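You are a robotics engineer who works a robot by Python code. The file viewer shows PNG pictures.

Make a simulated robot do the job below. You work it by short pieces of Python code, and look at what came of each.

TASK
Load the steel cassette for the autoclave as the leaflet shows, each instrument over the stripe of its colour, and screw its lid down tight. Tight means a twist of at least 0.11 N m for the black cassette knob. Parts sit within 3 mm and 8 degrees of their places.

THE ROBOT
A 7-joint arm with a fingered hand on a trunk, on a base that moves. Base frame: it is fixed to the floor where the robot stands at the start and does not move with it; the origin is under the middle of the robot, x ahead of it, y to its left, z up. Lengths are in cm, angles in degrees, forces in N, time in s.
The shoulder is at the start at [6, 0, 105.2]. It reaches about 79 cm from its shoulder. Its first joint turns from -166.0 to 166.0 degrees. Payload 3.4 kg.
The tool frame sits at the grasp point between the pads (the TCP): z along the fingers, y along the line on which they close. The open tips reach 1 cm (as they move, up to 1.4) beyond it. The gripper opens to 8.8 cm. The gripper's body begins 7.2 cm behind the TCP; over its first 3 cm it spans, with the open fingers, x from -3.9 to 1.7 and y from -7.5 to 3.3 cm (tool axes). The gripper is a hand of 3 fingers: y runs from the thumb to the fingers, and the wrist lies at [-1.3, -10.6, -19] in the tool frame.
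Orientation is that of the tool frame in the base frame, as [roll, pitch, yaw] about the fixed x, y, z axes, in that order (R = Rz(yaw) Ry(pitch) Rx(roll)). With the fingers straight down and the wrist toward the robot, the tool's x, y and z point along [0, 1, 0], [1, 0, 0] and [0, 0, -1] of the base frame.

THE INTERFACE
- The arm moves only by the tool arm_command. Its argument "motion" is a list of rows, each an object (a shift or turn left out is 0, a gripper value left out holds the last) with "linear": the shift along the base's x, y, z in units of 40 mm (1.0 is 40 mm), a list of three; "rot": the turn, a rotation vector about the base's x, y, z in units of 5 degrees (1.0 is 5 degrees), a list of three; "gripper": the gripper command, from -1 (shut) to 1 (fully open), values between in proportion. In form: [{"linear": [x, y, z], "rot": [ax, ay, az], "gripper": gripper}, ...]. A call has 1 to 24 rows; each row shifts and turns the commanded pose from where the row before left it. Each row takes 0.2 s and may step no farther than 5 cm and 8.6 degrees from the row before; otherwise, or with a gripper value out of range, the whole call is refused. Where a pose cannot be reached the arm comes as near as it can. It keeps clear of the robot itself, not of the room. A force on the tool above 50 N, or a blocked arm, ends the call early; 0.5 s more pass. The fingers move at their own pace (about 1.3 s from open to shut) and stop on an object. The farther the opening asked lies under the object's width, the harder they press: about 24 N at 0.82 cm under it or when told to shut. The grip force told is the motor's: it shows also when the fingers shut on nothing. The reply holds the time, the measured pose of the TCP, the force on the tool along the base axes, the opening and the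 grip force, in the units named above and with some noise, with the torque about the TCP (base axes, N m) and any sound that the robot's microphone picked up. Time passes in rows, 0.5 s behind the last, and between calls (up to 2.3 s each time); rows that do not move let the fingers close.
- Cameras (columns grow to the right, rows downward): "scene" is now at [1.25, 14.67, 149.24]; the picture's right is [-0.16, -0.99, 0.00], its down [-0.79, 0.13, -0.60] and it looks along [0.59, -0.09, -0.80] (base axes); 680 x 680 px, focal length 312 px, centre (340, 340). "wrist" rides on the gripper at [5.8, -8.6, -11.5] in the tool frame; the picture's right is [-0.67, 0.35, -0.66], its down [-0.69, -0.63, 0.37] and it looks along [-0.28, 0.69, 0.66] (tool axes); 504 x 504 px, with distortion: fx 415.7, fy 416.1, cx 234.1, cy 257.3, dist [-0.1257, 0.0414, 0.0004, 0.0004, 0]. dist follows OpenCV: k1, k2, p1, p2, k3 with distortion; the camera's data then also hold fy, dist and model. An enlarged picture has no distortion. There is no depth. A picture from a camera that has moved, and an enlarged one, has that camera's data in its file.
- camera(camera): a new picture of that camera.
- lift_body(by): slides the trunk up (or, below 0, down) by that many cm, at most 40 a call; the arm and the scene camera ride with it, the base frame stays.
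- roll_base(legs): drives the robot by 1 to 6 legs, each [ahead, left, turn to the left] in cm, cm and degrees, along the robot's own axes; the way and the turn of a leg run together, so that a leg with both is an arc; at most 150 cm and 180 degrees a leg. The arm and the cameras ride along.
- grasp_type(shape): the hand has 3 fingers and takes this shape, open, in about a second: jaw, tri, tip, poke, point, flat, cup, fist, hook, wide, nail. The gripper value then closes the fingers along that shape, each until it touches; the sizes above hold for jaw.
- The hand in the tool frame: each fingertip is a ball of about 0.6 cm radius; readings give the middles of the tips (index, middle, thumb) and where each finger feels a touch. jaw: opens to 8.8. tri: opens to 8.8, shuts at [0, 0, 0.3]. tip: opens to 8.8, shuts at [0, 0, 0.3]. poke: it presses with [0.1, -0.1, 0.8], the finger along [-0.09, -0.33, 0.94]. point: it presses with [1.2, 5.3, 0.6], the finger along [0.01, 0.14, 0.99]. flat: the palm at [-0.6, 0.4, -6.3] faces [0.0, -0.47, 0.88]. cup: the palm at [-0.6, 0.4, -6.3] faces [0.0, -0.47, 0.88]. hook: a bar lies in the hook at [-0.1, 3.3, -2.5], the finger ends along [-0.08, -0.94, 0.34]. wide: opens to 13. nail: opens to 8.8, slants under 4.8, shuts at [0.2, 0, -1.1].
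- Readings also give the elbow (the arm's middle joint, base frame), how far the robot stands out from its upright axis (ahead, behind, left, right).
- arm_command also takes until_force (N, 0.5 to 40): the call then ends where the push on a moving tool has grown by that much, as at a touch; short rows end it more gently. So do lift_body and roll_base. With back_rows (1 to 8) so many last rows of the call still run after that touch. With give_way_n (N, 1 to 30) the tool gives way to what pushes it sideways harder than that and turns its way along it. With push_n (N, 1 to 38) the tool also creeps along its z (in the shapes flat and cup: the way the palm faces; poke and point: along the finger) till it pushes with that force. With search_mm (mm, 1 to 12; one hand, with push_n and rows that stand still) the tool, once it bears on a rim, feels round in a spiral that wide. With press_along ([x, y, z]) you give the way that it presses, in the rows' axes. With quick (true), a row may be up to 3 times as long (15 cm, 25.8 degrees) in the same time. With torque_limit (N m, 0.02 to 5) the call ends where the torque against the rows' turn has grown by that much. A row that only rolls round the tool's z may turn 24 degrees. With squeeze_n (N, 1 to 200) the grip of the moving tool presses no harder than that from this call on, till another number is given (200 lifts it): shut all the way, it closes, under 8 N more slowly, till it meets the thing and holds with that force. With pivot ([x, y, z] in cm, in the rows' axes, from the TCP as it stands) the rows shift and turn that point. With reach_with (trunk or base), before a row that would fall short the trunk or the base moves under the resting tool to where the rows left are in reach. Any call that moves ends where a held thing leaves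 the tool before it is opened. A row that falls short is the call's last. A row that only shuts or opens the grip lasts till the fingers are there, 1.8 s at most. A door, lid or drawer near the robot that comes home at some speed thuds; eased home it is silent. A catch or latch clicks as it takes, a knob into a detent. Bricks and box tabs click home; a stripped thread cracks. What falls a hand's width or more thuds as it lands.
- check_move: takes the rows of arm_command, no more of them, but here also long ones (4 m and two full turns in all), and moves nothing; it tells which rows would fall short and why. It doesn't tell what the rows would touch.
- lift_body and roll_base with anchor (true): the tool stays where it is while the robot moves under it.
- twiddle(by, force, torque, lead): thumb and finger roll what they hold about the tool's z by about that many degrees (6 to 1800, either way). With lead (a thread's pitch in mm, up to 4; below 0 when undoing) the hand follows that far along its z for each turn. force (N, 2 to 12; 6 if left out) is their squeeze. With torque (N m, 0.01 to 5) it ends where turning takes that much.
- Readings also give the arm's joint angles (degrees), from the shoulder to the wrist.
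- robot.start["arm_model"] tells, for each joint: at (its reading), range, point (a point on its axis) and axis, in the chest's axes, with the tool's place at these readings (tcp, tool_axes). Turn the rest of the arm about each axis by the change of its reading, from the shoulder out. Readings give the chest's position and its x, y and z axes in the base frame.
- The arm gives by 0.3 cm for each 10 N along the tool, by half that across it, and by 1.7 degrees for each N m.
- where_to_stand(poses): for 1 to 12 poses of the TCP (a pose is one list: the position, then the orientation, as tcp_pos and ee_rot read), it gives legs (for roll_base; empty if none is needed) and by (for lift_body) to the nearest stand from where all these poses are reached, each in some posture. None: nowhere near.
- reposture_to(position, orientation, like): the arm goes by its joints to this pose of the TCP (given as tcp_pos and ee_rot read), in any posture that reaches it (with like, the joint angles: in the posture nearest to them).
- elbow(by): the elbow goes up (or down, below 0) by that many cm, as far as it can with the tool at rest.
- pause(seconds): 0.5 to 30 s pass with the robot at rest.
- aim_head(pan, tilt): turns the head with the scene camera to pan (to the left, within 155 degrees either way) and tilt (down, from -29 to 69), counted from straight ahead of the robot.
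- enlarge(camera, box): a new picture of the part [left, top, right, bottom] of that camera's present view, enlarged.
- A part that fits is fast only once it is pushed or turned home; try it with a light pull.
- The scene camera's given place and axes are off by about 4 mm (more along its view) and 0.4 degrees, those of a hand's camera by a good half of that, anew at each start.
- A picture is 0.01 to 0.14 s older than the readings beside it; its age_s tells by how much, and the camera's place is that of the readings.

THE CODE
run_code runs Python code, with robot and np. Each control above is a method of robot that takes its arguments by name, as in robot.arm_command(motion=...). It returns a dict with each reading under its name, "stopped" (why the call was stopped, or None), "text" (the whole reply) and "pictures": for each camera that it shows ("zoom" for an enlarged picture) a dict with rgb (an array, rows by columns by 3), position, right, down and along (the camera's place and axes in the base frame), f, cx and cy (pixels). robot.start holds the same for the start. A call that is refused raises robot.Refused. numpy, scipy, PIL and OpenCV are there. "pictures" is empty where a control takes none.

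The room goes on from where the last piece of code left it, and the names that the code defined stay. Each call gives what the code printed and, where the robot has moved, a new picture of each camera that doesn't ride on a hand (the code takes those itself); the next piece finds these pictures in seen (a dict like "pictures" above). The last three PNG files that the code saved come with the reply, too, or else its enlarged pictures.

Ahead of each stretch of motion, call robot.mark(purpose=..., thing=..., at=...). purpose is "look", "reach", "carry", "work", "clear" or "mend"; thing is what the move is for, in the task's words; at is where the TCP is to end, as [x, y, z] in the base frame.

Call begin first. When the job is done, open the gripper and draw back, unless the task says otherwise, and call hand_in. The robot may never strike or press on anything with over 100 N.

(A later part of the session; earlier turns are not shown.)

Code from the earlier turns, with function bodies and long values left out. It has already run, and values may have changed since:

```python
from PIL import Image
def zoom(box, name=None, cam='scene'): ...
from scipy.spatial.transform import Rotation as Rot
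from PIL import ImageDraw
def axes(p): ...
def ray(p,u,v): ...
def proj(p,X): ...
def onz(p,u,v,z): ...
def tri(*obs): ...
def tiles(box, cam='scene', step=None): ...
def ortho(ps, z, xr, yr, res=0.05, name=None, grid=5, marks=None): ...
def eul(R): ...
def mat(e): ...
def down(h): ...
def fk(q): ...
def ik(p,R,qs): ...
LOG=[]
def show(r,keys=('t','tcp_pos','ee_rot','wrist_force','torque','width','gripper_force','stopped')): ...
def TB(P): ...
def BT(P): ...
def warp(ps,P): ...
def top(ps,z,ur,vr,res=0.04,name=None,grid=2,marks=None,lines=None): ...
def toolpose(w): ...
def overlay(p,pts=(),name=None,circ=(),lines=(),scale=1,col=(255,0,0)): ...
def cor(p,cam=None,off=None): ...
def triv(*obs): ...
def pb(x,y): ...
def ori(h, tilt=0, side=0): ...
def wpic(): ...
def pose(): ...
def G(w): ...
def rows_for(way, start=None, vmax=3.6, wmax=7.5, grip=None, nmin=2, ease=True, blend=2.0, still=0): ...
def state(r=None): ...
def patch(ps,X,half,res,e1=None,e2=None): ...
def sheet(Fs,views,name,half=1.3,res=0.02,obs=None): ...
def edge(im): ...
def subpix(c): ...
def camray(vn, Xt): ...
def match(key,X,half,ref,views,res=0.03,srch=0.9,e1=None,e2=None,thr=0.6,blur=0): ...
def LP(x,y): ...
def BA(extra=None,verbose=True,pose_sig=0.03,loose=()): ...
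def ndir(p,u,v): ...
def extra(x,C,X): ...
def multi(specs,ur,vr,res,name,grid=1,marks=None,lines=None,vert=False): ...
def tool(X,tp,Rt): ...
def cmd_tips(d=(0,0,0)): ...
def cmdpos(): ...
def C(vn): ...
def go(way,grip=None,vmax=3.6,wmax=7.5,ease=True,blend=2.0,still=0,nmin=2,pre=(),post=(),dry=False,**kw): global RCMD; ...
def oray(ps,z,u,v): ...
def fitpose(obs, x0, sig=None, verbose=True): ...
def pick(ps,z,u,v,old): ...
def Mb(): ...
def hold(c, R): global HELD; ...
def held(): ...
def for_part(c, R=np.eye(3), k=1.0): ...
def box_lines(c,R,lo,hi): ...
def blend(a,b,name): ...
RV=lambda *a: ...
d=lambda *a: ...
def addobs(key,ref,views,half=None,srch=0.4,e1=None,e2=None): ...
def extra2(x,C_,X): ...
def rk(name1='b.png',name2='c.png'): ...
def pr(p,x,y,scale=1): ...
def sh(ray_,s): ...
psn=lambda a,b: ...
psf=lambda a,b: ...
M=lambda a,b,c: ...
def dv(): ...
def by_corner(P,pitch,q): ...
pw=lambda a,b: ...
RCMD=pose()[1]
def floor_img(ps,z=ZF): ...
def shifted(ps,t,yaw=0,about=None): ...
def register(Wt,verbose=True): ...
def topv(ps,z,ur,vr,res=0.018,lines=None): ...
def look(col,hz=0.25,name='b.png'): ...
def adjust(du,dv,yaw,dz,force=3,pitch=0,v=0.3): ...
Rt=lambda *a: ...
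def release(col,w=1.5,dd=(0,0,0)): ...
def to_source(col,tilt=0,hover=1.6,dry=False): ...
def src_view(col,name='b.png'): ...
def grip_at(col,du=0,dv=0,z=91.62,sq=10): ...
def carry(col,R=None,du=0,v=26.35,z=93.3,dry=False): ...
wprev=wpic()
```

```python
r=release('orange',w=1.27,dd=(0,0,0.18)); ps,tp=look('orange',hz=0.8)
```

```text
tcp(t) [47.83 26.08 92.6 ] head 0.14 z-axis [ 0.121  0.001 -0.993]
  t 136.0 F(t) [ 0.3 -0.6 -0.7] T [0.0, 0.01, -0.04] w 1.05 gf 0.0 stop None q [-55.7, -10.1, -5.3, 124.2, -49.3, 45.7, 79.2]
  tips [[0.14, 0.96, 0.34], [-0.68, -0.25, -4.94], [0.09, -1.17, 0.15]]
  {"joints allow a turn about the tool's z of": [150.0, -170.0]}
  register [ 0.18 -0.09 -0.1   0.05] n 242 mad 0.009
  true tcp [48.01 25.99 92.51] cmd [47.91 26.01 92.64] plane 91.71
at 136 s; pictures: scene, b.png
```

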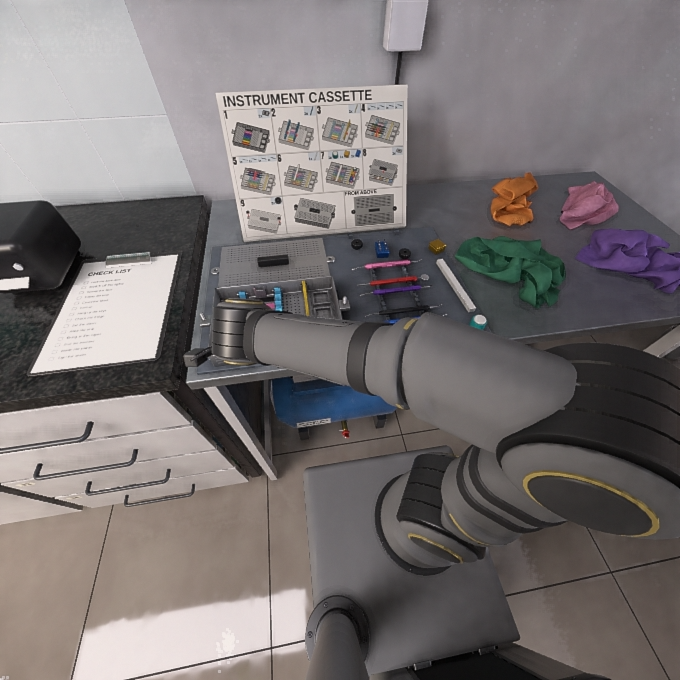

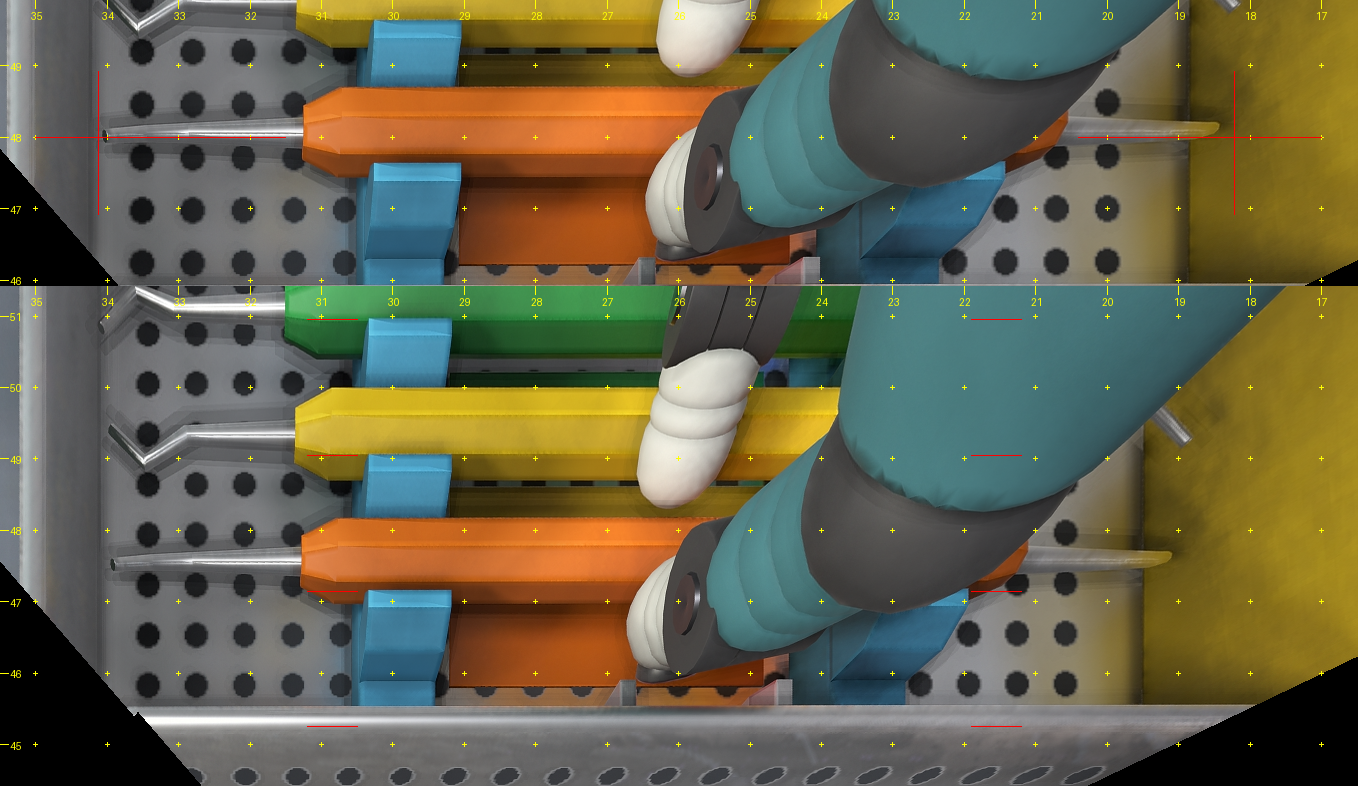

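```python
robot.mark(purpose='mend', thing='orange instrument', at=list(TB([47.0,26.0,92.9])))
r=go([((47.75,26.05,93.5),None)],vmax=0.5,ease=False)
r=go([((47.62,26.05,93.3),None),((47.62,26.05,92.7),None)],vmax=0.15,ease=False,blend=0.02,until_force=3,pre=[{'gripper':G(0.15)}])
ps,tp=look('orange',hz=1.2,name='a.png')
p=BT(cmdpos())
r=go([(p+[-0.55,0,-0.03],None)],vmax=0.14,ease=False,still=1); ps,tp=look('orange',hz=1.2)
```

```text
tcp(t) [47.64 26.11 93.37] head 0.10 z-axis [ 0.12   0.    -0.993]
  t 137.1 F(t) [-0.6 -0.3  0.4] T [0.0, 0.02, -0.02] w 1.33 gf 0.1 stop None q [-55.9, -11.0, -5.1, 123.3, -48.2, 47.1, 77.7]
  tips [[-0.01, 1.16, 0.36], [-0.75, -0.26, -4.06], [-0.07, -1.24, 0.16]]
  {"joints allow a turn about the tool's z of": [140.0, -160.0]}
  cmd [47.75 26.1  93.5 ]
tcp(t) [47.72 26.02 93.08] head 0.21 z-axis [ 0.122  0.003 -0.993]
  t 139.7 F(t) [0.1 0.5 0.9] T [-0.02, 0.01, -0.01] w 0.01 gf 9.7 stop stopped in row 7: the force on the tool changed by as much as was asked; the commanded pose now lies on the row's line, as far along as the tool got q [-55.6, -10.9, -4.9, 124.3, -48.8, 46.3, 78.7]
  tips [[0.12, 0.21, 0.22], [-0.69, -0.29, -4.86], [-0.23, -0.51, 0.26]]
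  {"joints allow a turn about the tool's z of": [150.0, -170.0], 'stopped in row 7': "the force on the tool changed by as much as was asked; the commanded pose now lies on the row's line, as far along as the tool got"}
  cmd [47.63 26.05 92.99]
  register [ 0.02 -0.12 -0.21  0.02] n 257 mad 0.006
  true tcp [47.74 25.9  92.88] cmd [47.63 26.05 92.99] plane 91.69
tcp(t) [47.   26.   92.85] head 0.23 z-axis [ 0.125  0.003 -0.992]
  t 140.8 F(t) [ 0.8 -0.1  2.1] T [0.03, -0.04, -0.04] w 0.01 gf 10.1 stop None q [-55.8, -11.5, -4.3, 124.9, -49.0, 46.8, 79.5]
  tips [[0.12, 0.21, 0.22], [-0.69, -0.29, -4.86], [-0.23, -0.51, 0.26]]
  {"joints allow a turn about the tool's z of": [150.0, -170.0]}
  cmd [47.1  26.04 92.95]
  register [ 0.2  -0.09 -0.11  0.02] n 254 mad 0.005
  true tcp [47.2  25.91 92.73] cmd [47.1  26.04 92.95] plane 91.54
at 141 s; pictures: scene, a.png, b.png
```

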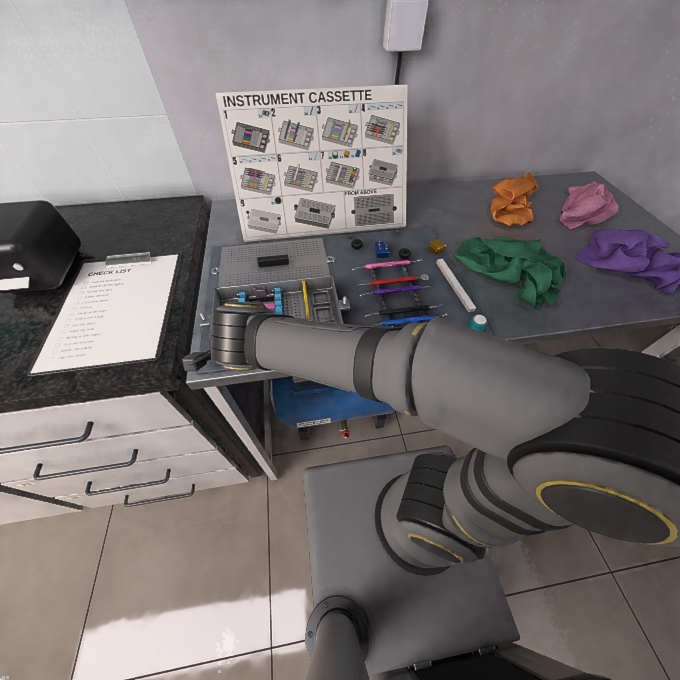

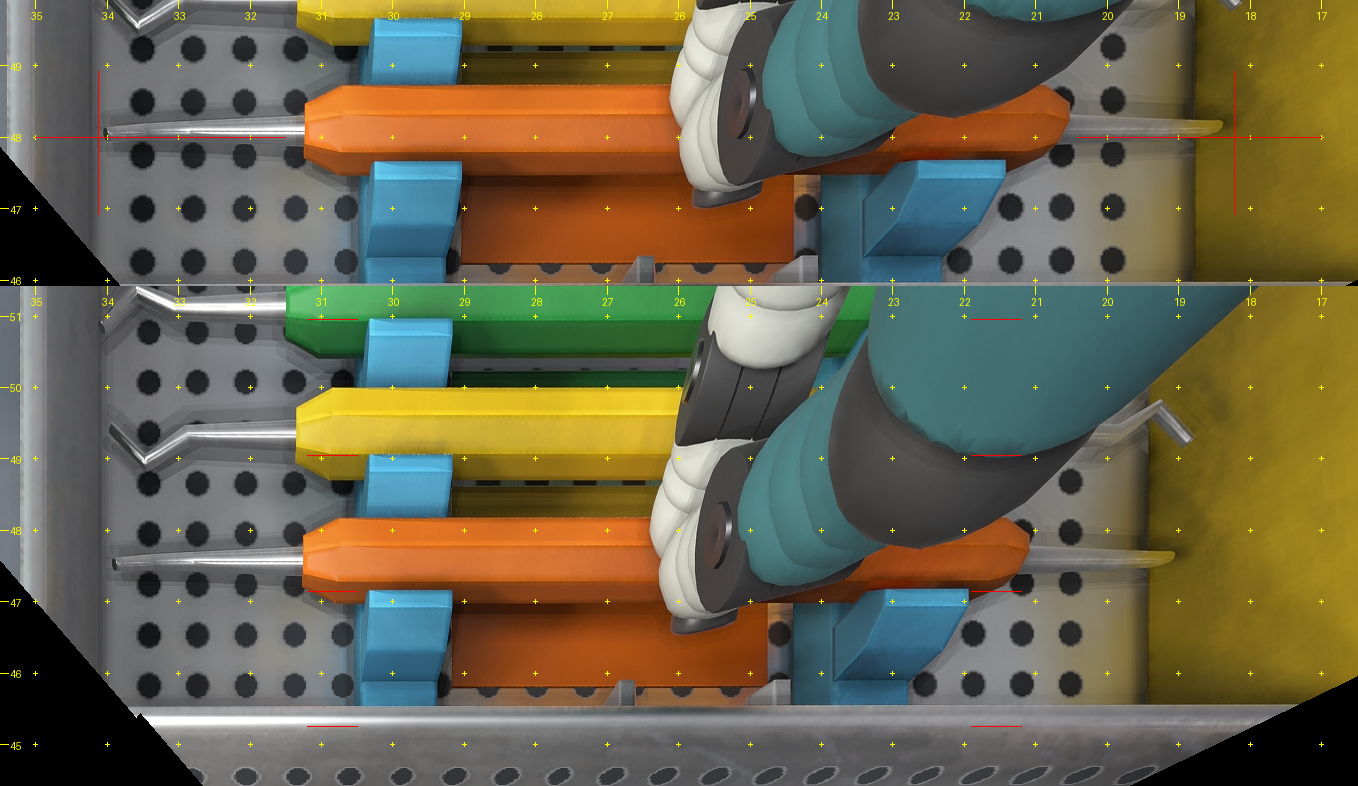

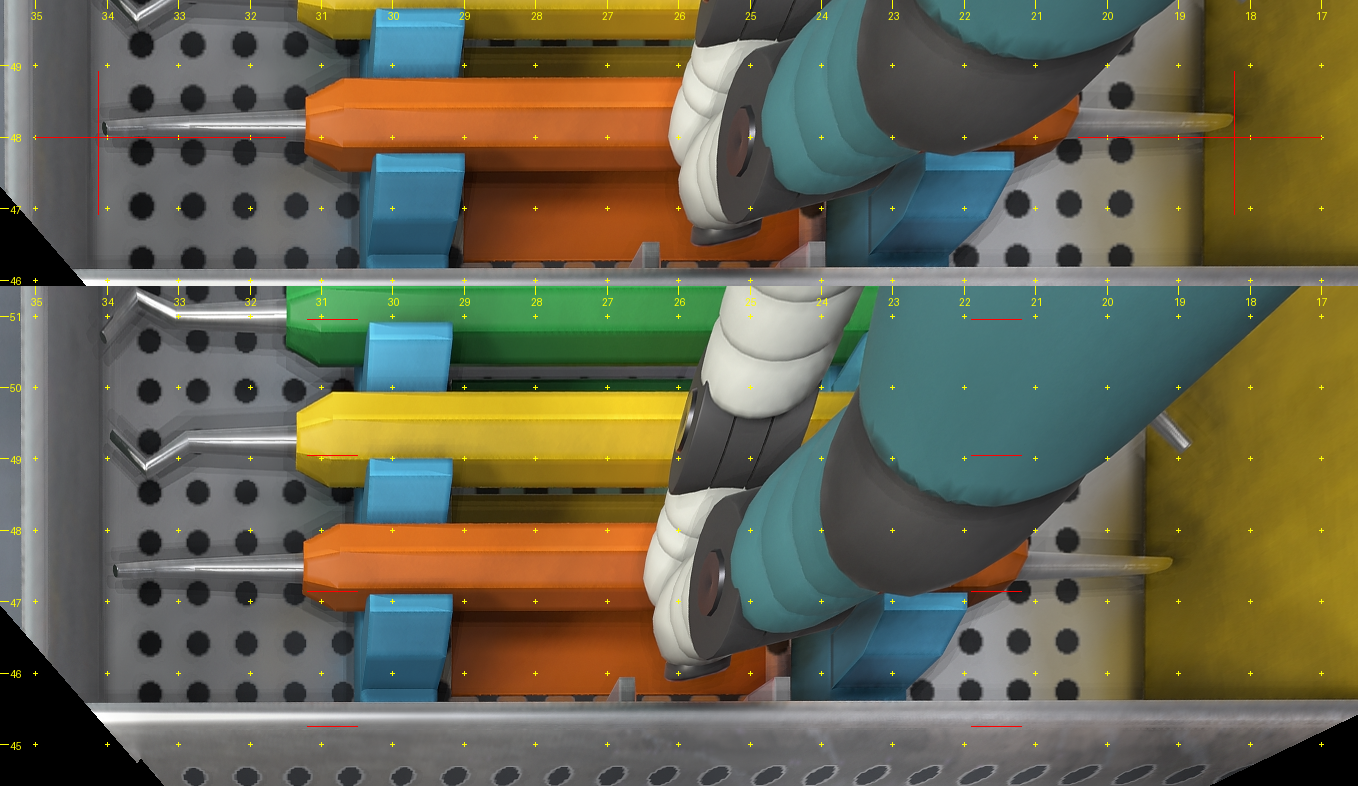

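```python
zoom([150,230,330,410],'a.png','wrist');
```

```text
at 141 s; pictures: a.png
```

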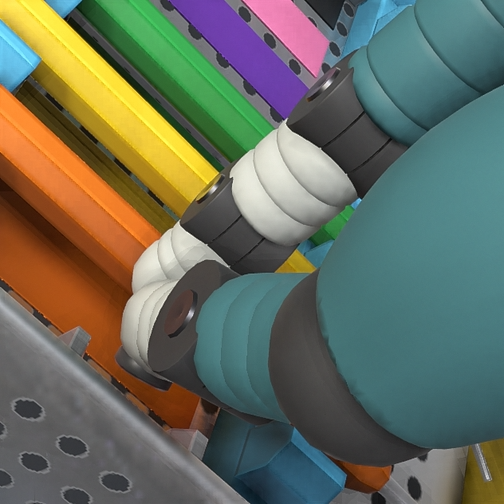

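```python
s=robot.camera(camera='scene')['pictures']['scene']; Image.fromarray(s['rgb']).save('a.png')
w=wpic(); Image.fromarray(w['rgb']).save('b.png')
state()
```

```text
tcp(t) [47.   26.   92.85] head 0.23 z-axis [ 0.125  0.003 -0.992]
at 141 s; pictures: a.png, b.png
```

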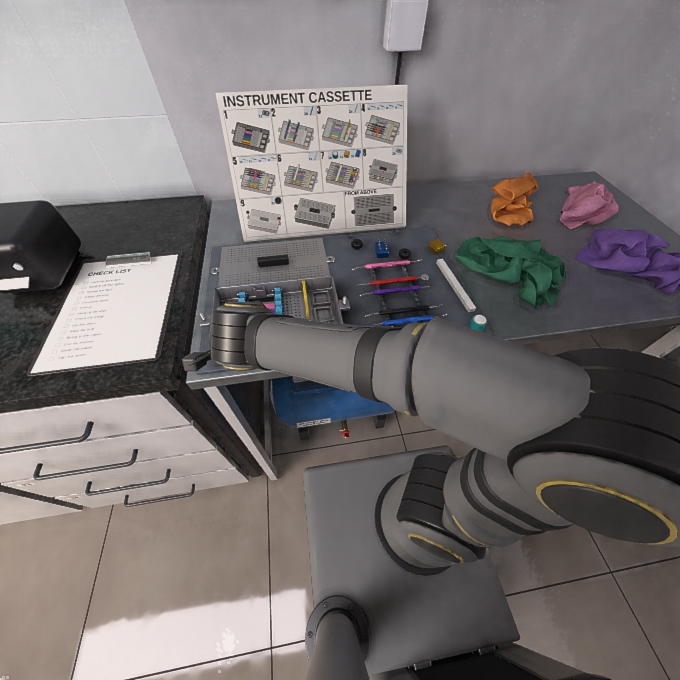

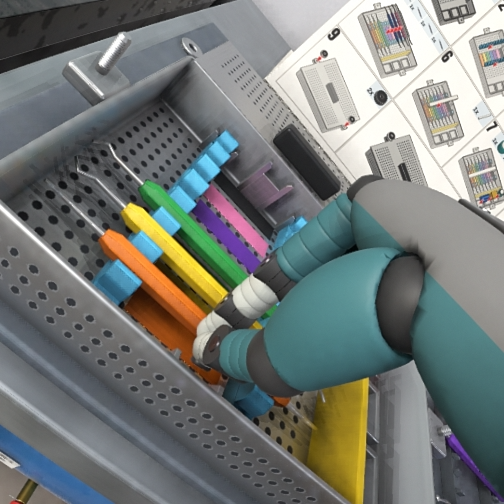

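```python
print(len(LOG))
for r in LOG[-14:]:
    ex={k:v for k,v in r.items() if 'touch' in k or 'feel' in k}
    R=Rot.from_euler('xyz',r['ee_rot'],degrees=True).as_matrix(); zv=BT(R[:,2])
    print(r['t'],BT(r['tcp_pos']).round(2),'tilt',round(-np.degrees(np.arcsin(zv[0])),1),'F',BT(r['wrist_force']).round(1),'w',r['width'],r['gripper_force'],r['fingertips'],ex,r['stopped'])
print(LOG[-1]['text'])
```

```text
69
116.8 [50.1  26.28 93.35] tilt -7.0 F [-0.2 -0.4 -0.6] w 0.28 10.3 [[0.11, 0.73, 0.43], [-0.67, -0.15, -4.91], [0.08, -0.9, 0.26]] {'touch': [[0.18, 0.33, 0.29], None, [-0.04, -0.48, 0.34]]} None
118.6 [49.72 26.32 92.1 ] tilt -7.1 F [-0.1 -0.1 -0.1] w 0.31 9.9 [[0.11, 0.84, 0.34], [-0.67, -0.15, -4.91], [0.06, -0.84, 0.15]] {'touch': [[0.17, 0.45, 0.29], None, [0.04, -0.57, 0.29]]} stopped in row 5: the force on the tool changed by as much as was asked; the commanded pose now lies on the row's line, as far along as the tool got
120.0 [49.54 26.29 92.25] tilt -7.2 F [-2.4  0.3 -0.3] w 1.35 0.0 [[-0.01, 1.2, 0.29], [-0.67, -0.15, -4.91], [-0.02, -1.29, 0.15]] {'touch': [[0.19, 1.74, 0.48], None, None]} None
122.0 [49.32 26.26 93.19] tilt -7.2 F [-0.5  0.3  0.8] w 1.6 0.1 [[-0.04, 1.24, 0.24], [-0.73, -0.41, -4.34], [-0.02, -1.29, 0.15]] {} None
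126.1 [45.67 -2.23 93.57] tilt -6.8 F [ 0.3 -0.1  0.7] w 1.67 0.0 [[-0.04, 1.24, 0.24], [-0.77, -0.34, -4.01], [-0.03, -1.5, 0.23]] {} None
127.8 [45.73 -2.1  91.6 ] tilt -6.8 F [ 0.7  0.5 -0.8] w 1.67 0.0 [[-0.04, 1.24, 0.24], [-0.77, -0.34, -4.01], [-0.03, -1.5, 0.23]] {} None
130.0 [45.59 -2.   91.63] tilt -6.8 F [-0.2 -0.2 -1.1] w 0.79 9.7 [[0.11, 0.85, 0.23], [-0.68, -0.29, -4.85], [-0.02, -0.87, 0.22]] {'touch': [[0.17, 0.52, 0.25], None, [0.03, -0.53, 0.18]]} None
133.2 [48.02 26.4  93.19] tilt -6.9 F [-0.   0.3 -0.5] w 0.78 10.2 [[0.11, 0.85, 0.23], [-0.68, -0.25, -4.94], [0.12, -0.9, 0.2]] {'touch': [[0.17, 0.5, 0.32], None, [0.01, -0.39, 0.24]]} None
134.4 [47.9  25.93 92.52] tilt -6.9 F [ 0.4 -1.2  0.1] w 0.78 9.3 [[0.11, 0.85, 0.23], [-0.68, -0.25, -4.94], [0.12, -0.9, 0.2]] {'touch': [[0.12, 0.55, 0.28], None, [0.18, -0.38, 0.2]]} None
135.1 [47.78 25.95 92.46] tilt -7.0 F [0.4 0.1 0.6] w 0.77 10.1 [[0.11, 0.85, 0.23], [-0.68, -0.25, -4.94], [0.12, -0.9, 0.2]] {'touch': [[0.08, 0.46, 0.3], None, [0.1, -0.47, 0.23]]} None
136.0 [47.94 26.18 92.65] tilt -7.0 F [ 0.3 -0.6 -0.7] w 1.05 0.0 [[0.14, 0.96, 0.34], [-0.68, -0.25, -4.94], [0.09, -1.17, 0.15]] {} None
137.1 [47.74 26.07 93.51] tilt -7.0 F [-0.6 -0.3  0.4] w 1.33 0.1 [[-0.01, 1.16, 0.36], [-0.75, -0.26, -4.06], [-0.07, -1.24, 0.16]] {} None
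139.7 [47.6  25.93 93.01] tilt -7.0 F [0.1 0.5 0.9] w 0.01 9.7 [[0.12, 0.21, 0.22], [-0.69, -0.29, -4.86], [-0.23, -0.51, 0.26]] {} stopped in row 7: the force on the tool changed by as much as was asked; the commanded pose now lies on the row's line, as far along as the tool got
140.8 [47.15 25.98 92.87] tilt -7.0 F [ 0.8 -0.1  2.1] w 0.01 10.1 [[0.12, 0.21, 0.22], [-0.69, -0.29, -4.86], [-0.23, -0.51, 0.26]] {} None
t: 140.8
tcp_pos: [40.69, 35.25, 92.87]
ee_rot: [173.0, -0.2, 102.2]
wrist_force: [0.8, 0.1, 2.1]
torque: [0.03, -0.04, -0.04]
width: 0.01
gripper_force: 10.1
shape: tip
fingertips: [[0.12, 0.21, 0.22], [-0.69, -0.29, -4.86], [-0.23, -0.51, 0.26]]
joint angles: [-55.8, -11.5, -4.3, 124.9, -49.0, 46.8, 79.5]
elbow: [15.25, 4.57, 119.72]
joints allow a turn about the tool's z of: [150.0, -170.0]
trunk travel left (down, up): [-40.9, 18.1]
robot x, y, heading: [10.11, 5.35, 11.8]
stands out: [39.1, 26.3, 30.9, 26.7]
chest position: [9.83, 5.12, 93.59]
chest axes: [[0.9788, 0.2049, 0.0008], [-0.2049, 0.9788, -0.0007], [-0.0009, 0.0005, 1.0]]
head pan, tilt: [-9.1, 53.4]
at 141 s; pictures: none, as the robot has not moved
```

```python
Wt=tiles([100,150,480,504],'wrist'); ps=cor(Wt)
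tp,Rt_=pose()
# side view on the tool's x=0 plane, in table u-z axes
def side(ps,v,ur,zr,res=0.012,circ=()):
    us=np.arange(ur[0],ur[1],res); zs=np.arange(zr[1],zr[0],-res); U,Z=np.meshgrid(us,zs)
    out,_=warp(ps,TB(np.stack([U,np.full(U.shape,v),Z],-1))); I=Image.fromarray(out); dr=ImageDraw.Draw(I)
    px=lambda u,z:((u-ur[0])/res,(zr[1]-z)/res)
    for u in range(int(np.ceil(ur[0])),int(ur[1])+1):
        for z in range(int(np.ceil(zr[0])),int(zr[1])+1):
            x,y=px(u,z); dr.line([(x-3,y),(x+3,y)],fill=(255,255,0)); dr.line([(x,y-3),(x,y+3)],fill=(255,255,0))
        dr.text((px(u,0)[0]-5,2),str(u),fill=(255,255,0))
    for z in range(int(np.ceil(zr[0])),int(zr[1])+1): dr.text((2,px(0,z)[1]-5),str(z),fill=(255,255,0))
    for u,z,r in circ:
        x,y=px(u,z); dr.ellipse([x-r/res,y-r/res,x+r/res,y+r/res],outline=(255,0,0))
    return I
tips=BT(tp+np.array(LOG[-1]['fingertips'])@Rt_.T); print(tips.round(2), BT(ps[0]['position']).round(2))
side(ps,26.0,(42,53),(90.5,99),circ=[(tips[0,0],tips[0,2],0.6),(tips[2,0],tips[2,2],0.7),(44.5,93.6,0.1)]).save('a.png')
zoom([150,250,330,430],'b.png','wrist');
```

```text
[[47.24 26.12 92.65]
 [46.11 25.3  97.63]
 [46.53 25.77 92.52]] [ 37.02  31.78 103.2 ]
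at 141 s; pictures: a.png, b.png
```

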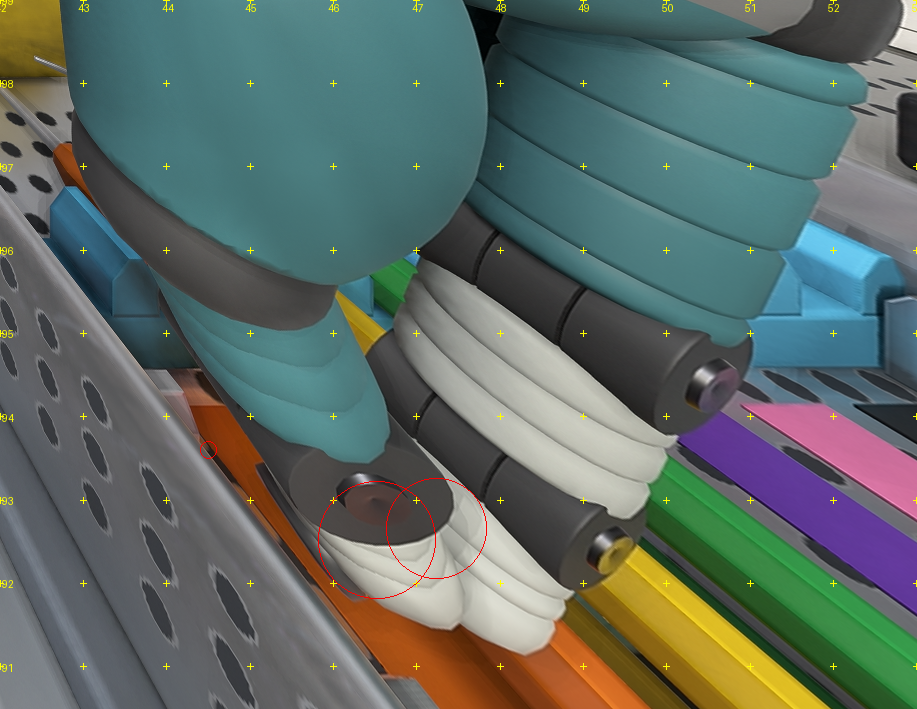

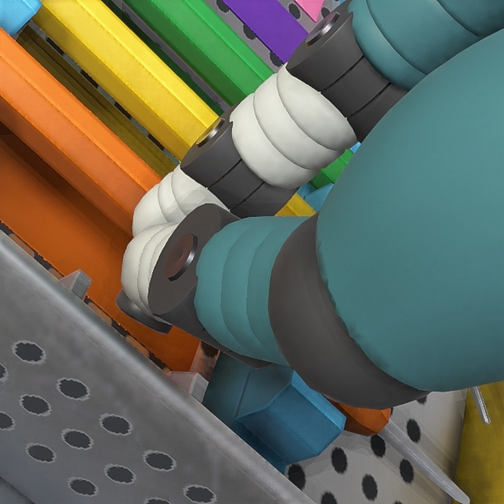

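```python
robot.mark(purpose='mend', thing='orange instrument', at=list(TB([47.85,26.1,92.05])))
p=BT(cmdpos())
r=go([(p+[0.1,0,0.45],None),((47.95,26.1,93.3),ori(0,-3))],grip=lambda s:1.25 if s>0.45 else None,vmax=0.5,wmax=2,blend=0.2,still=2)
ps,tp=look('orange',hz=1.5)
_,Rt_=pose(); tips=tp+BT(np.array(r['fingertips'])@Rt_.T); print(tips.round(2))
Image.fromarray(wpic()['rgb']).save('a.png')
```

```text
tcp(t) [47.86 25.88 93.24] head 0.08 z-axis [ 0.05   0.003 -0.999]
  t 142.6 F(t) [-0.4 -0.   0.3] T [-0.02, -0.01, 0.0] w 1.44 gf 0.1 stop None q [-55.6, -9.5, -7.2, 120.7, -41.7, 47.6, 71.1]
  tips [[0.08, 1.2, 0.3], [-0.68, -0.41, -3.99], [0.0, -1.17, 0.15]]
  {'mean force': [0.17, 0.35, -0.12], "joints allow a turn about the tool's z of": [130.0, -160.0]}
  cmd [47.9  26.07 93.27]
  register [ 0.11  0.05 -0.12  0.11] n 225 mad 0.006
  true tcp [47.97 25.93 93.11] cmd [47.9  26.07 93.27] plane 91.61
[[49.18 26.01 92.87]
 [47.36 25.24 97.07]
 [46.8  25.93 92.9 ]]
at 143 s; pictures: scene, b.png, a.png
```

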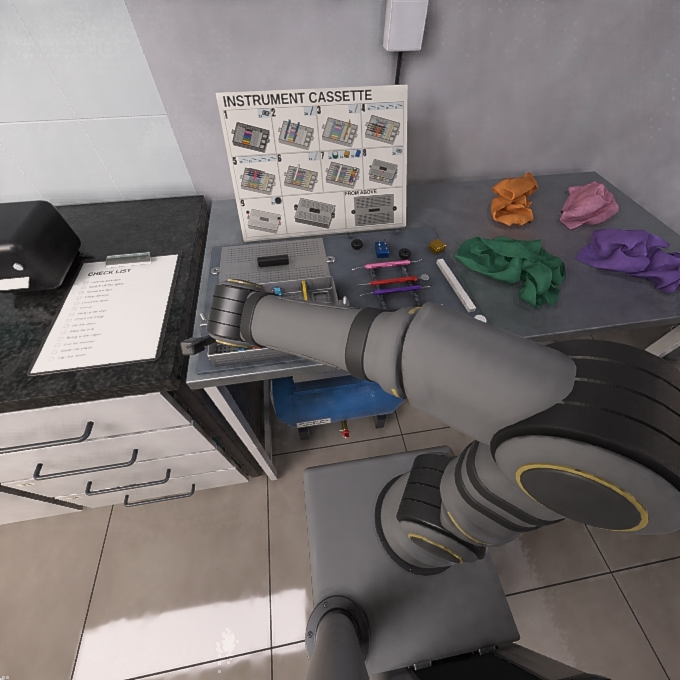

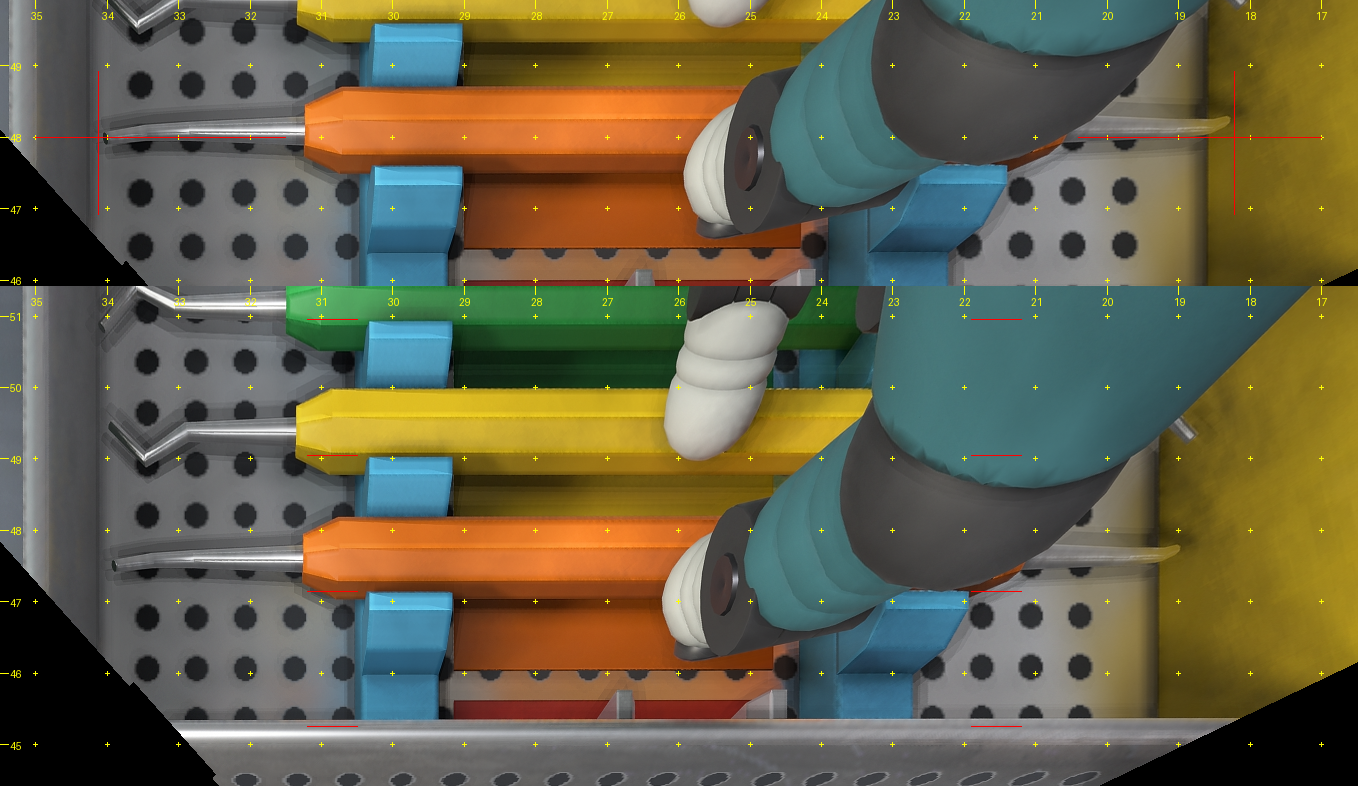

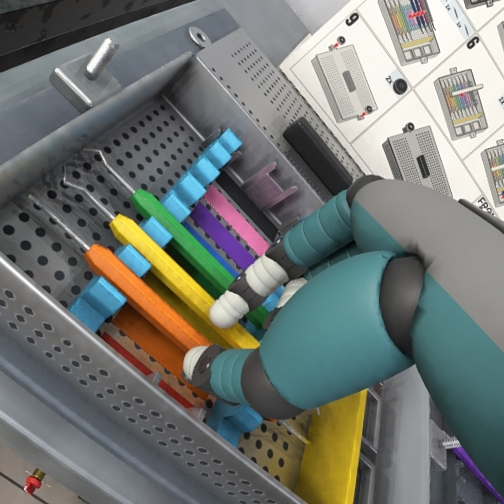

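```python
r=adjust(-0.19,0.2,0,-1.0,force=4,v=0.25)
print(r['text'][-700:])
ps,tp=look('orange',hz=0.3)
_,Rt_=pose(); tips=tp+BT(np.array(r['fingertips'])@Rt_.T); print(tips.round(2))
```

```text
tcp(t) [47.69 26.21 92.31] head 0.15 z-axis [ 0.048  0.003 -0.999]
  t 144.0 F(t) [-0.  -0.6  2.4] T [0.0, -0.01, -0.01] w 1.49 gf 0.1 stop None q [-55.5, -8.7, -6.6, 121.7, -42.8, 46.4, 73.2]
  tips [[0.08, 1.2, 0.3], [-0.68, -0.41, -3.99], [0.03, -1.3, 0.21]]
  {'touch': [[0.22, 1.11, 0.61], None, None], "joints allow a turn about the tool's z of": [140.0, -160.0]}
  cmd [47.72 26.25 92.31]
: 144.0
tcp_pos: [41.18, 35.71, 92.3]
ee_rot: [177.1, -0.2, 102.2]
wrist_force: [0.1, -0.6, 2.4]
torque: [0.0, -0.01, -0.01]
width: 1.49
gripper_force: 0.1
shape: tip
fingertips: [[0.08, 1.2, 0.3], [-0.68, -0.41, -3.99], [0.03, -1.3, 0.21]]
touch: [[0.22, 1.11, 0.61], -, -]
joint angles: [-55.5, -8.7, -6.6, 121.7, -42.8, 46.4, 73.2]
elbow: [15.86, 5.66, 119.41]
joints allow a turn about the tool's z of: [140.0, -160.0]
trunk travel left (down, up): [-40.9, 18.1]
robot x, y, heading: [10.11, 5.35, 11.8]
stands out: [40.3, 26.3, 31.1, 26.7]
chest position: [9.83, 5.11, 93.59]
chest axes: [[0.9788, 0.2049, 0.0008], [-0.2049, 0.9788, -0.0007], [-0.0009, 0.0005, 1.0]]
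head pan, tilt: [-9.1, 53.4]
  register [ 0.09 -0.06 -0.05  0.02] n 212 mad 0.01
  true tcp [47.78 26.15 92.25] cmd [47.72 26.25 92.31] plane 91.96
[[48.99 26.23 92.01]
 [47.18 25.45 96.22]
 [46.49 26.17 91.98]]
at 144 s; pictures: scene, b.png
```

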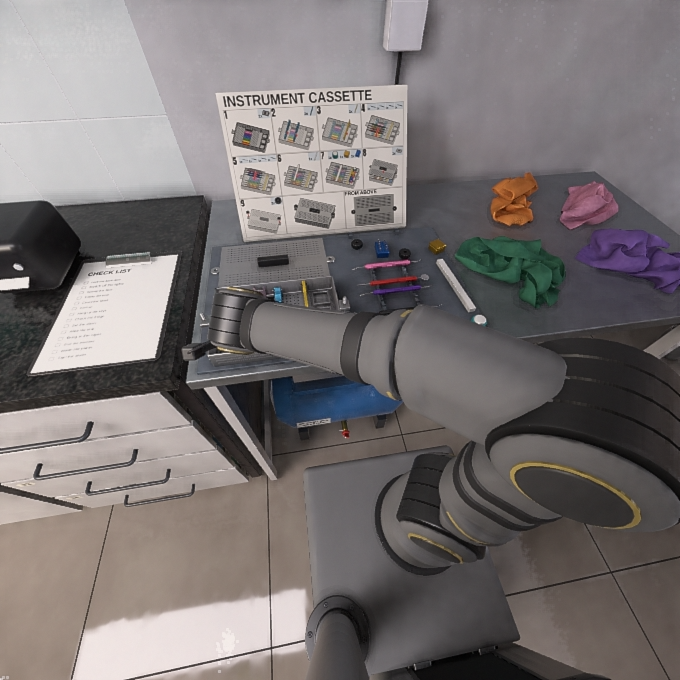

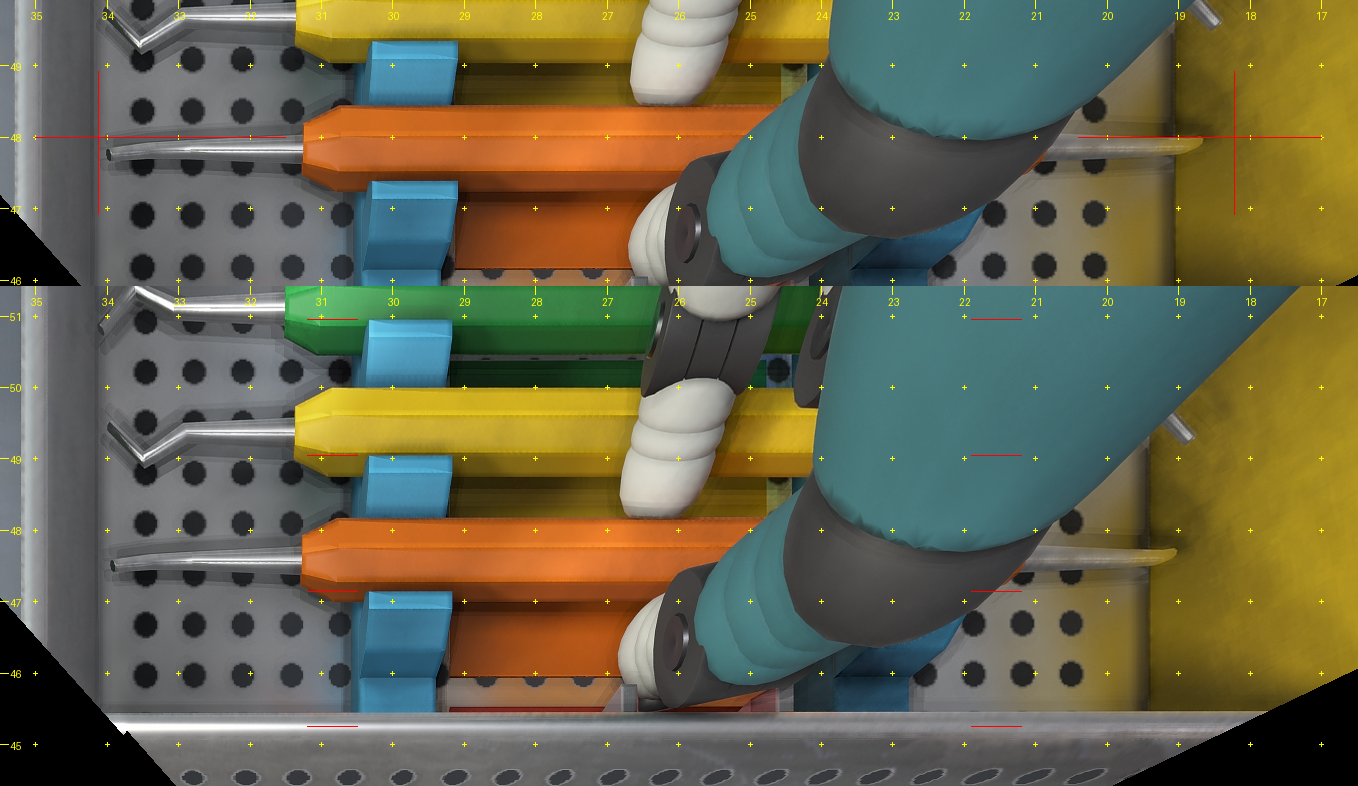

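```python
p=BT(cmdpos())
r=go([(p+[0.03,0,-0.15],Rt(0,-1,0)@RCMD),(p+[0.17,0,-0.2],Rt(0,-2.5,0)@RCMD)],vmax=0.17,ease=False,blend=0.01,grip=lambda s:0.0 if s>0.6 else None,post=[{'gripper':-1},{}],squeeze_n=10)
ps,tp=look('orange',hz=0.3)
_,Rt_=pose(); tips=tp+BT(np.array(r['fingertips'])@Rt_.T); print(tips.round(2))
```

```text
tcp(t) [47.8  26.24 92.17] head 0.11 z-axis [ 0.1    0.003 -0.995]
  t 145.4 F(t) [-1.  -0.3  3. ] T [-0.05, -0.01, -0.01] w 1.01 gf 9.7 stop None q [-55.2, -9.0, -5.2, 123.5, -47.6, 45.4, 78.1]
  tips [[0.08, 0.97, 0.18], [-0.72, -0.29, -4.22], [-0.06, -0.6, 0.19]]
  {'mean force': [-1.13, -0.96, 3.0], 'touch': [[0.08, 0.73, 0.35], None, [-0.05, -0.22, 0.23]], "joints allow a turn about the tool's z of": [140.0, -160.0]}
  cmd [47.92 26.3  92.32]
  register [ 0.12 -0.02 -0.15  0.09] n 235 mad 0.005
  true tcp [47.95 26.2  92.03] cmd [47.91 26.3  92.35] plane 91.73
[[48.93 26.28 91.95]
 [47.24 25.47 96.2 ]
 [47.37 26.14 91.78]]
at 169 s; pictures: scene, b.png
```

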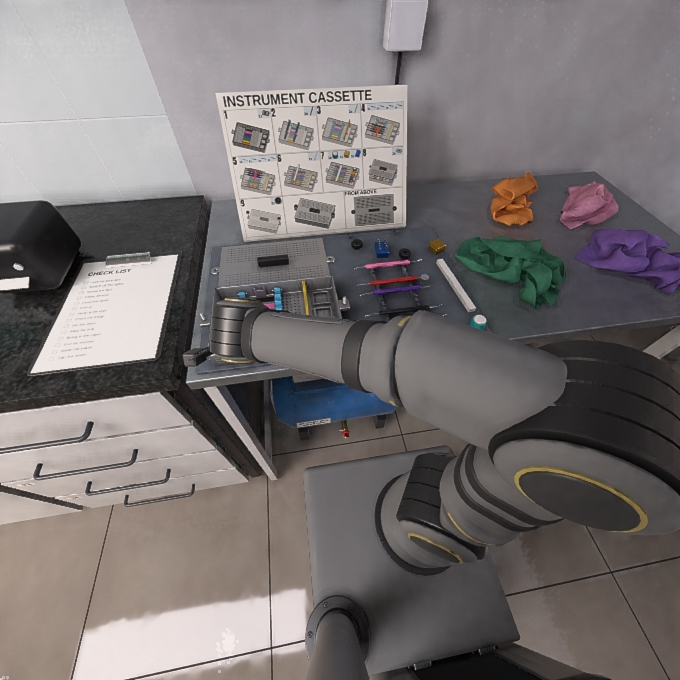

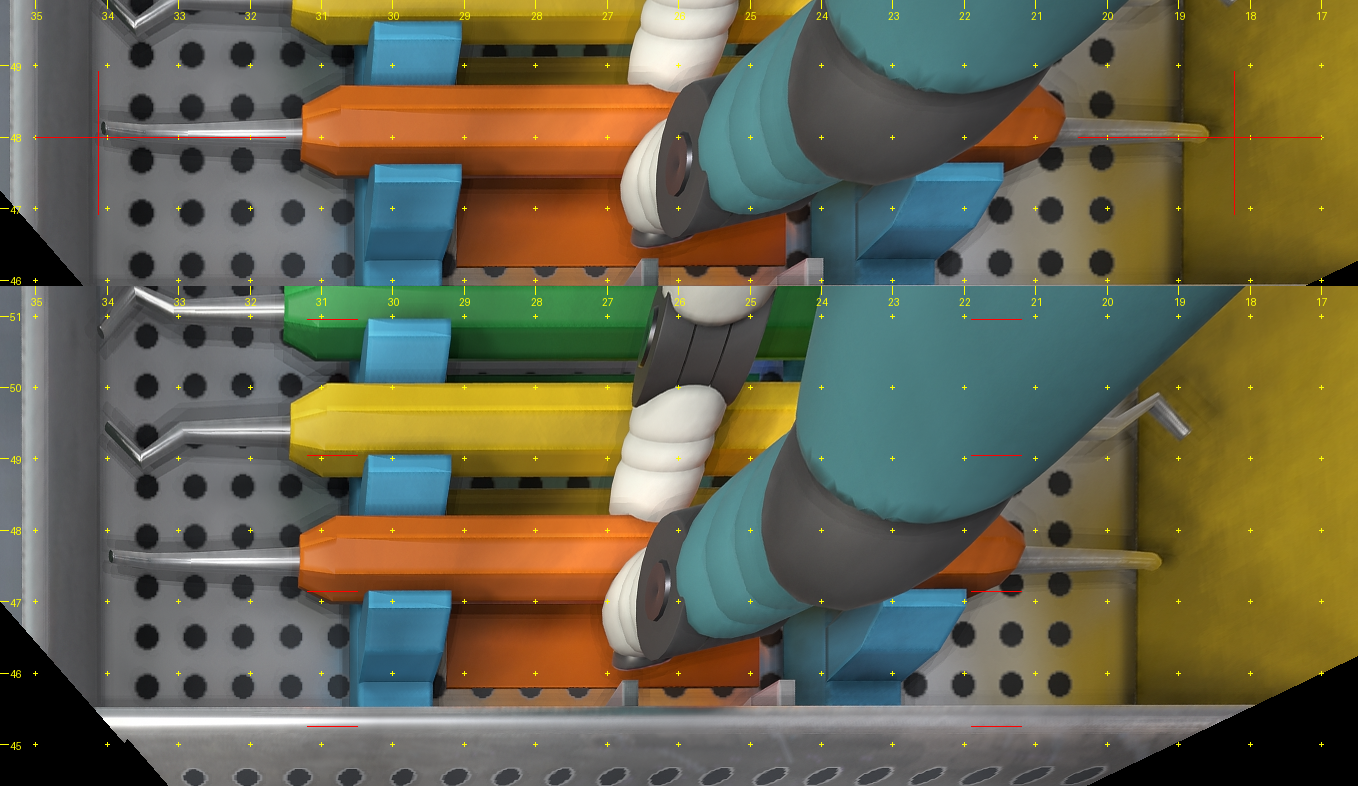

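```python
r=robot.pause(seconds=0.5); state(r); print(BT(cmdpos()).round(2))
ps,tp=look('orange',hz=0.3)
_,Rt_=pose(); tips=tp+BT(np.array(r['fingertips'])@Rt_.T); print(tips.round(2), BT(ps[0]['position']).round(2))
Image.fromarray(np.vstack([topv(C('T0'),91.42,(44,47.5),(-11,7),0.014),topv(C('T2'),91.42,(44,47.5),(-11,7),0.014),topv(ps,91.72,(46.3,49.8),(17,35),0.014)])).save('b.png')
```

```text
tcp(t) [47.82 26.22 92.22] head 0.10 z-axis [ 0.101  0.003 -0.995]
  t 172.4 F(t) [-0.1  0.2  3.8] T [-0.03, 0.02, 0.03] w 0.96 gf 10.1 stop None q [-55.2, -9.1, -5.2, 123.6, -47.6, 45.4, 78.1]
  tips [[0.2, 0.93, 0.18], [-0.73, -0.15, -5.04], [-0.06, -0.6, 0.19]]
  {'mean force': [-0.44, 0.23, 4.38], 'touch': [[0.02, 0.62, 0.37], None, [0.0, -0.17, 0.27]]}
[47.91 26.27 92.07]
  register [-0.   -0.03 -0.05  0.19] n 234 mad 0.011
  true tcp [47.82 26.33 92.18] cmd [47.9  26.27 92.07] plane 91.89
[[48.76 26.54 92.1 ]
 [47.17 25.59 97.18]
 [47.24 26.27 91.94]] [ 38.08  31.94 102.76]
at 196 s; pictures: scene, b.png
```

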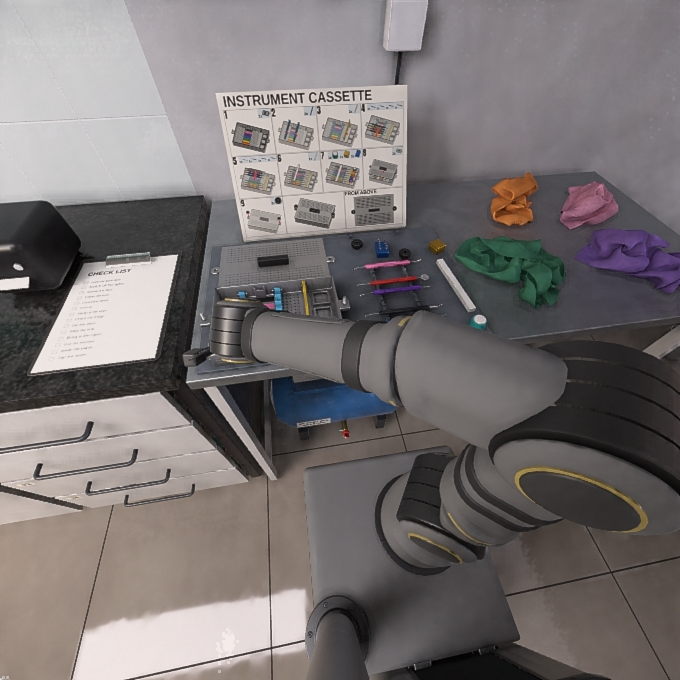

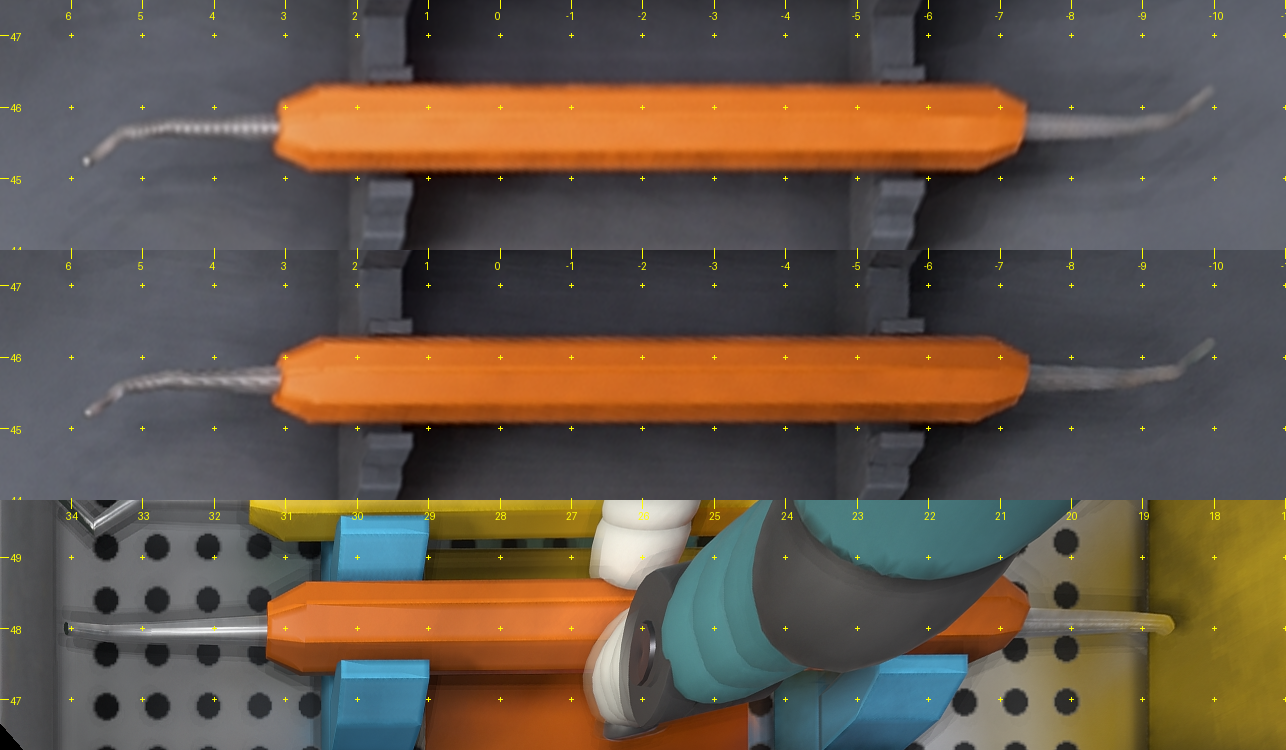

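```python
r=robot.arm_command(motion=[{'gripper':G(1.15),'linear':d(-0.03,-0.05,0.05)},{'linear':d(0,0,-0.1)},{'linear':d(0,0,-0.15)},{'linear':d(0,0,-0.15)},{},{}]); state(r); print(BT(cmdpos()).round(2))
ps,tp=look('orange',hz=0.3)
_,Rt_=pose(); tips=tp+BT(np.array(r['fingertips'])@Rt_.T); print(tips.round(2))
```

```text
tcp(t) [47.79 26.18 91.89] head 0.17 z-axis [ 0.101  0.004 -0.995]
  t 201.8 F(t) [-0.3 -0.   5.8] T [0.07, -0.03, -0.04] w 1.42 gf 2.2 stop None q [-55.0, -9.1, -5.1, 124.1, -48.1, 44.9, 78.6]
  tips [[0.08, 1.17, 0.18], [-0.73, -0.15, -5.04], [0.15, -0.82, 0.23]]
  {'mean force': [-0.17, -0.22, 6.25], 'touch': [[0.24, 1.18, 0.31], None, [0.1, -0.28, 0.26]], "joints allow a turn about the tool's z of": [150.0, -160.0]}
[47.82 26.18 91.54]
  register [ 0.11 -0.03 -0.07  0.1 ] n 219 mad 0.008
  true tcp [47.9  26.15 91.82] cmd [47.82 26.18 91.54] plane 91.52
[[49.08 26.24 91.75]
 [47.25 25.4  96.81]
 [47.11 26.3  91.5 ]]
at 202 s; pictures: scene, b.png
```

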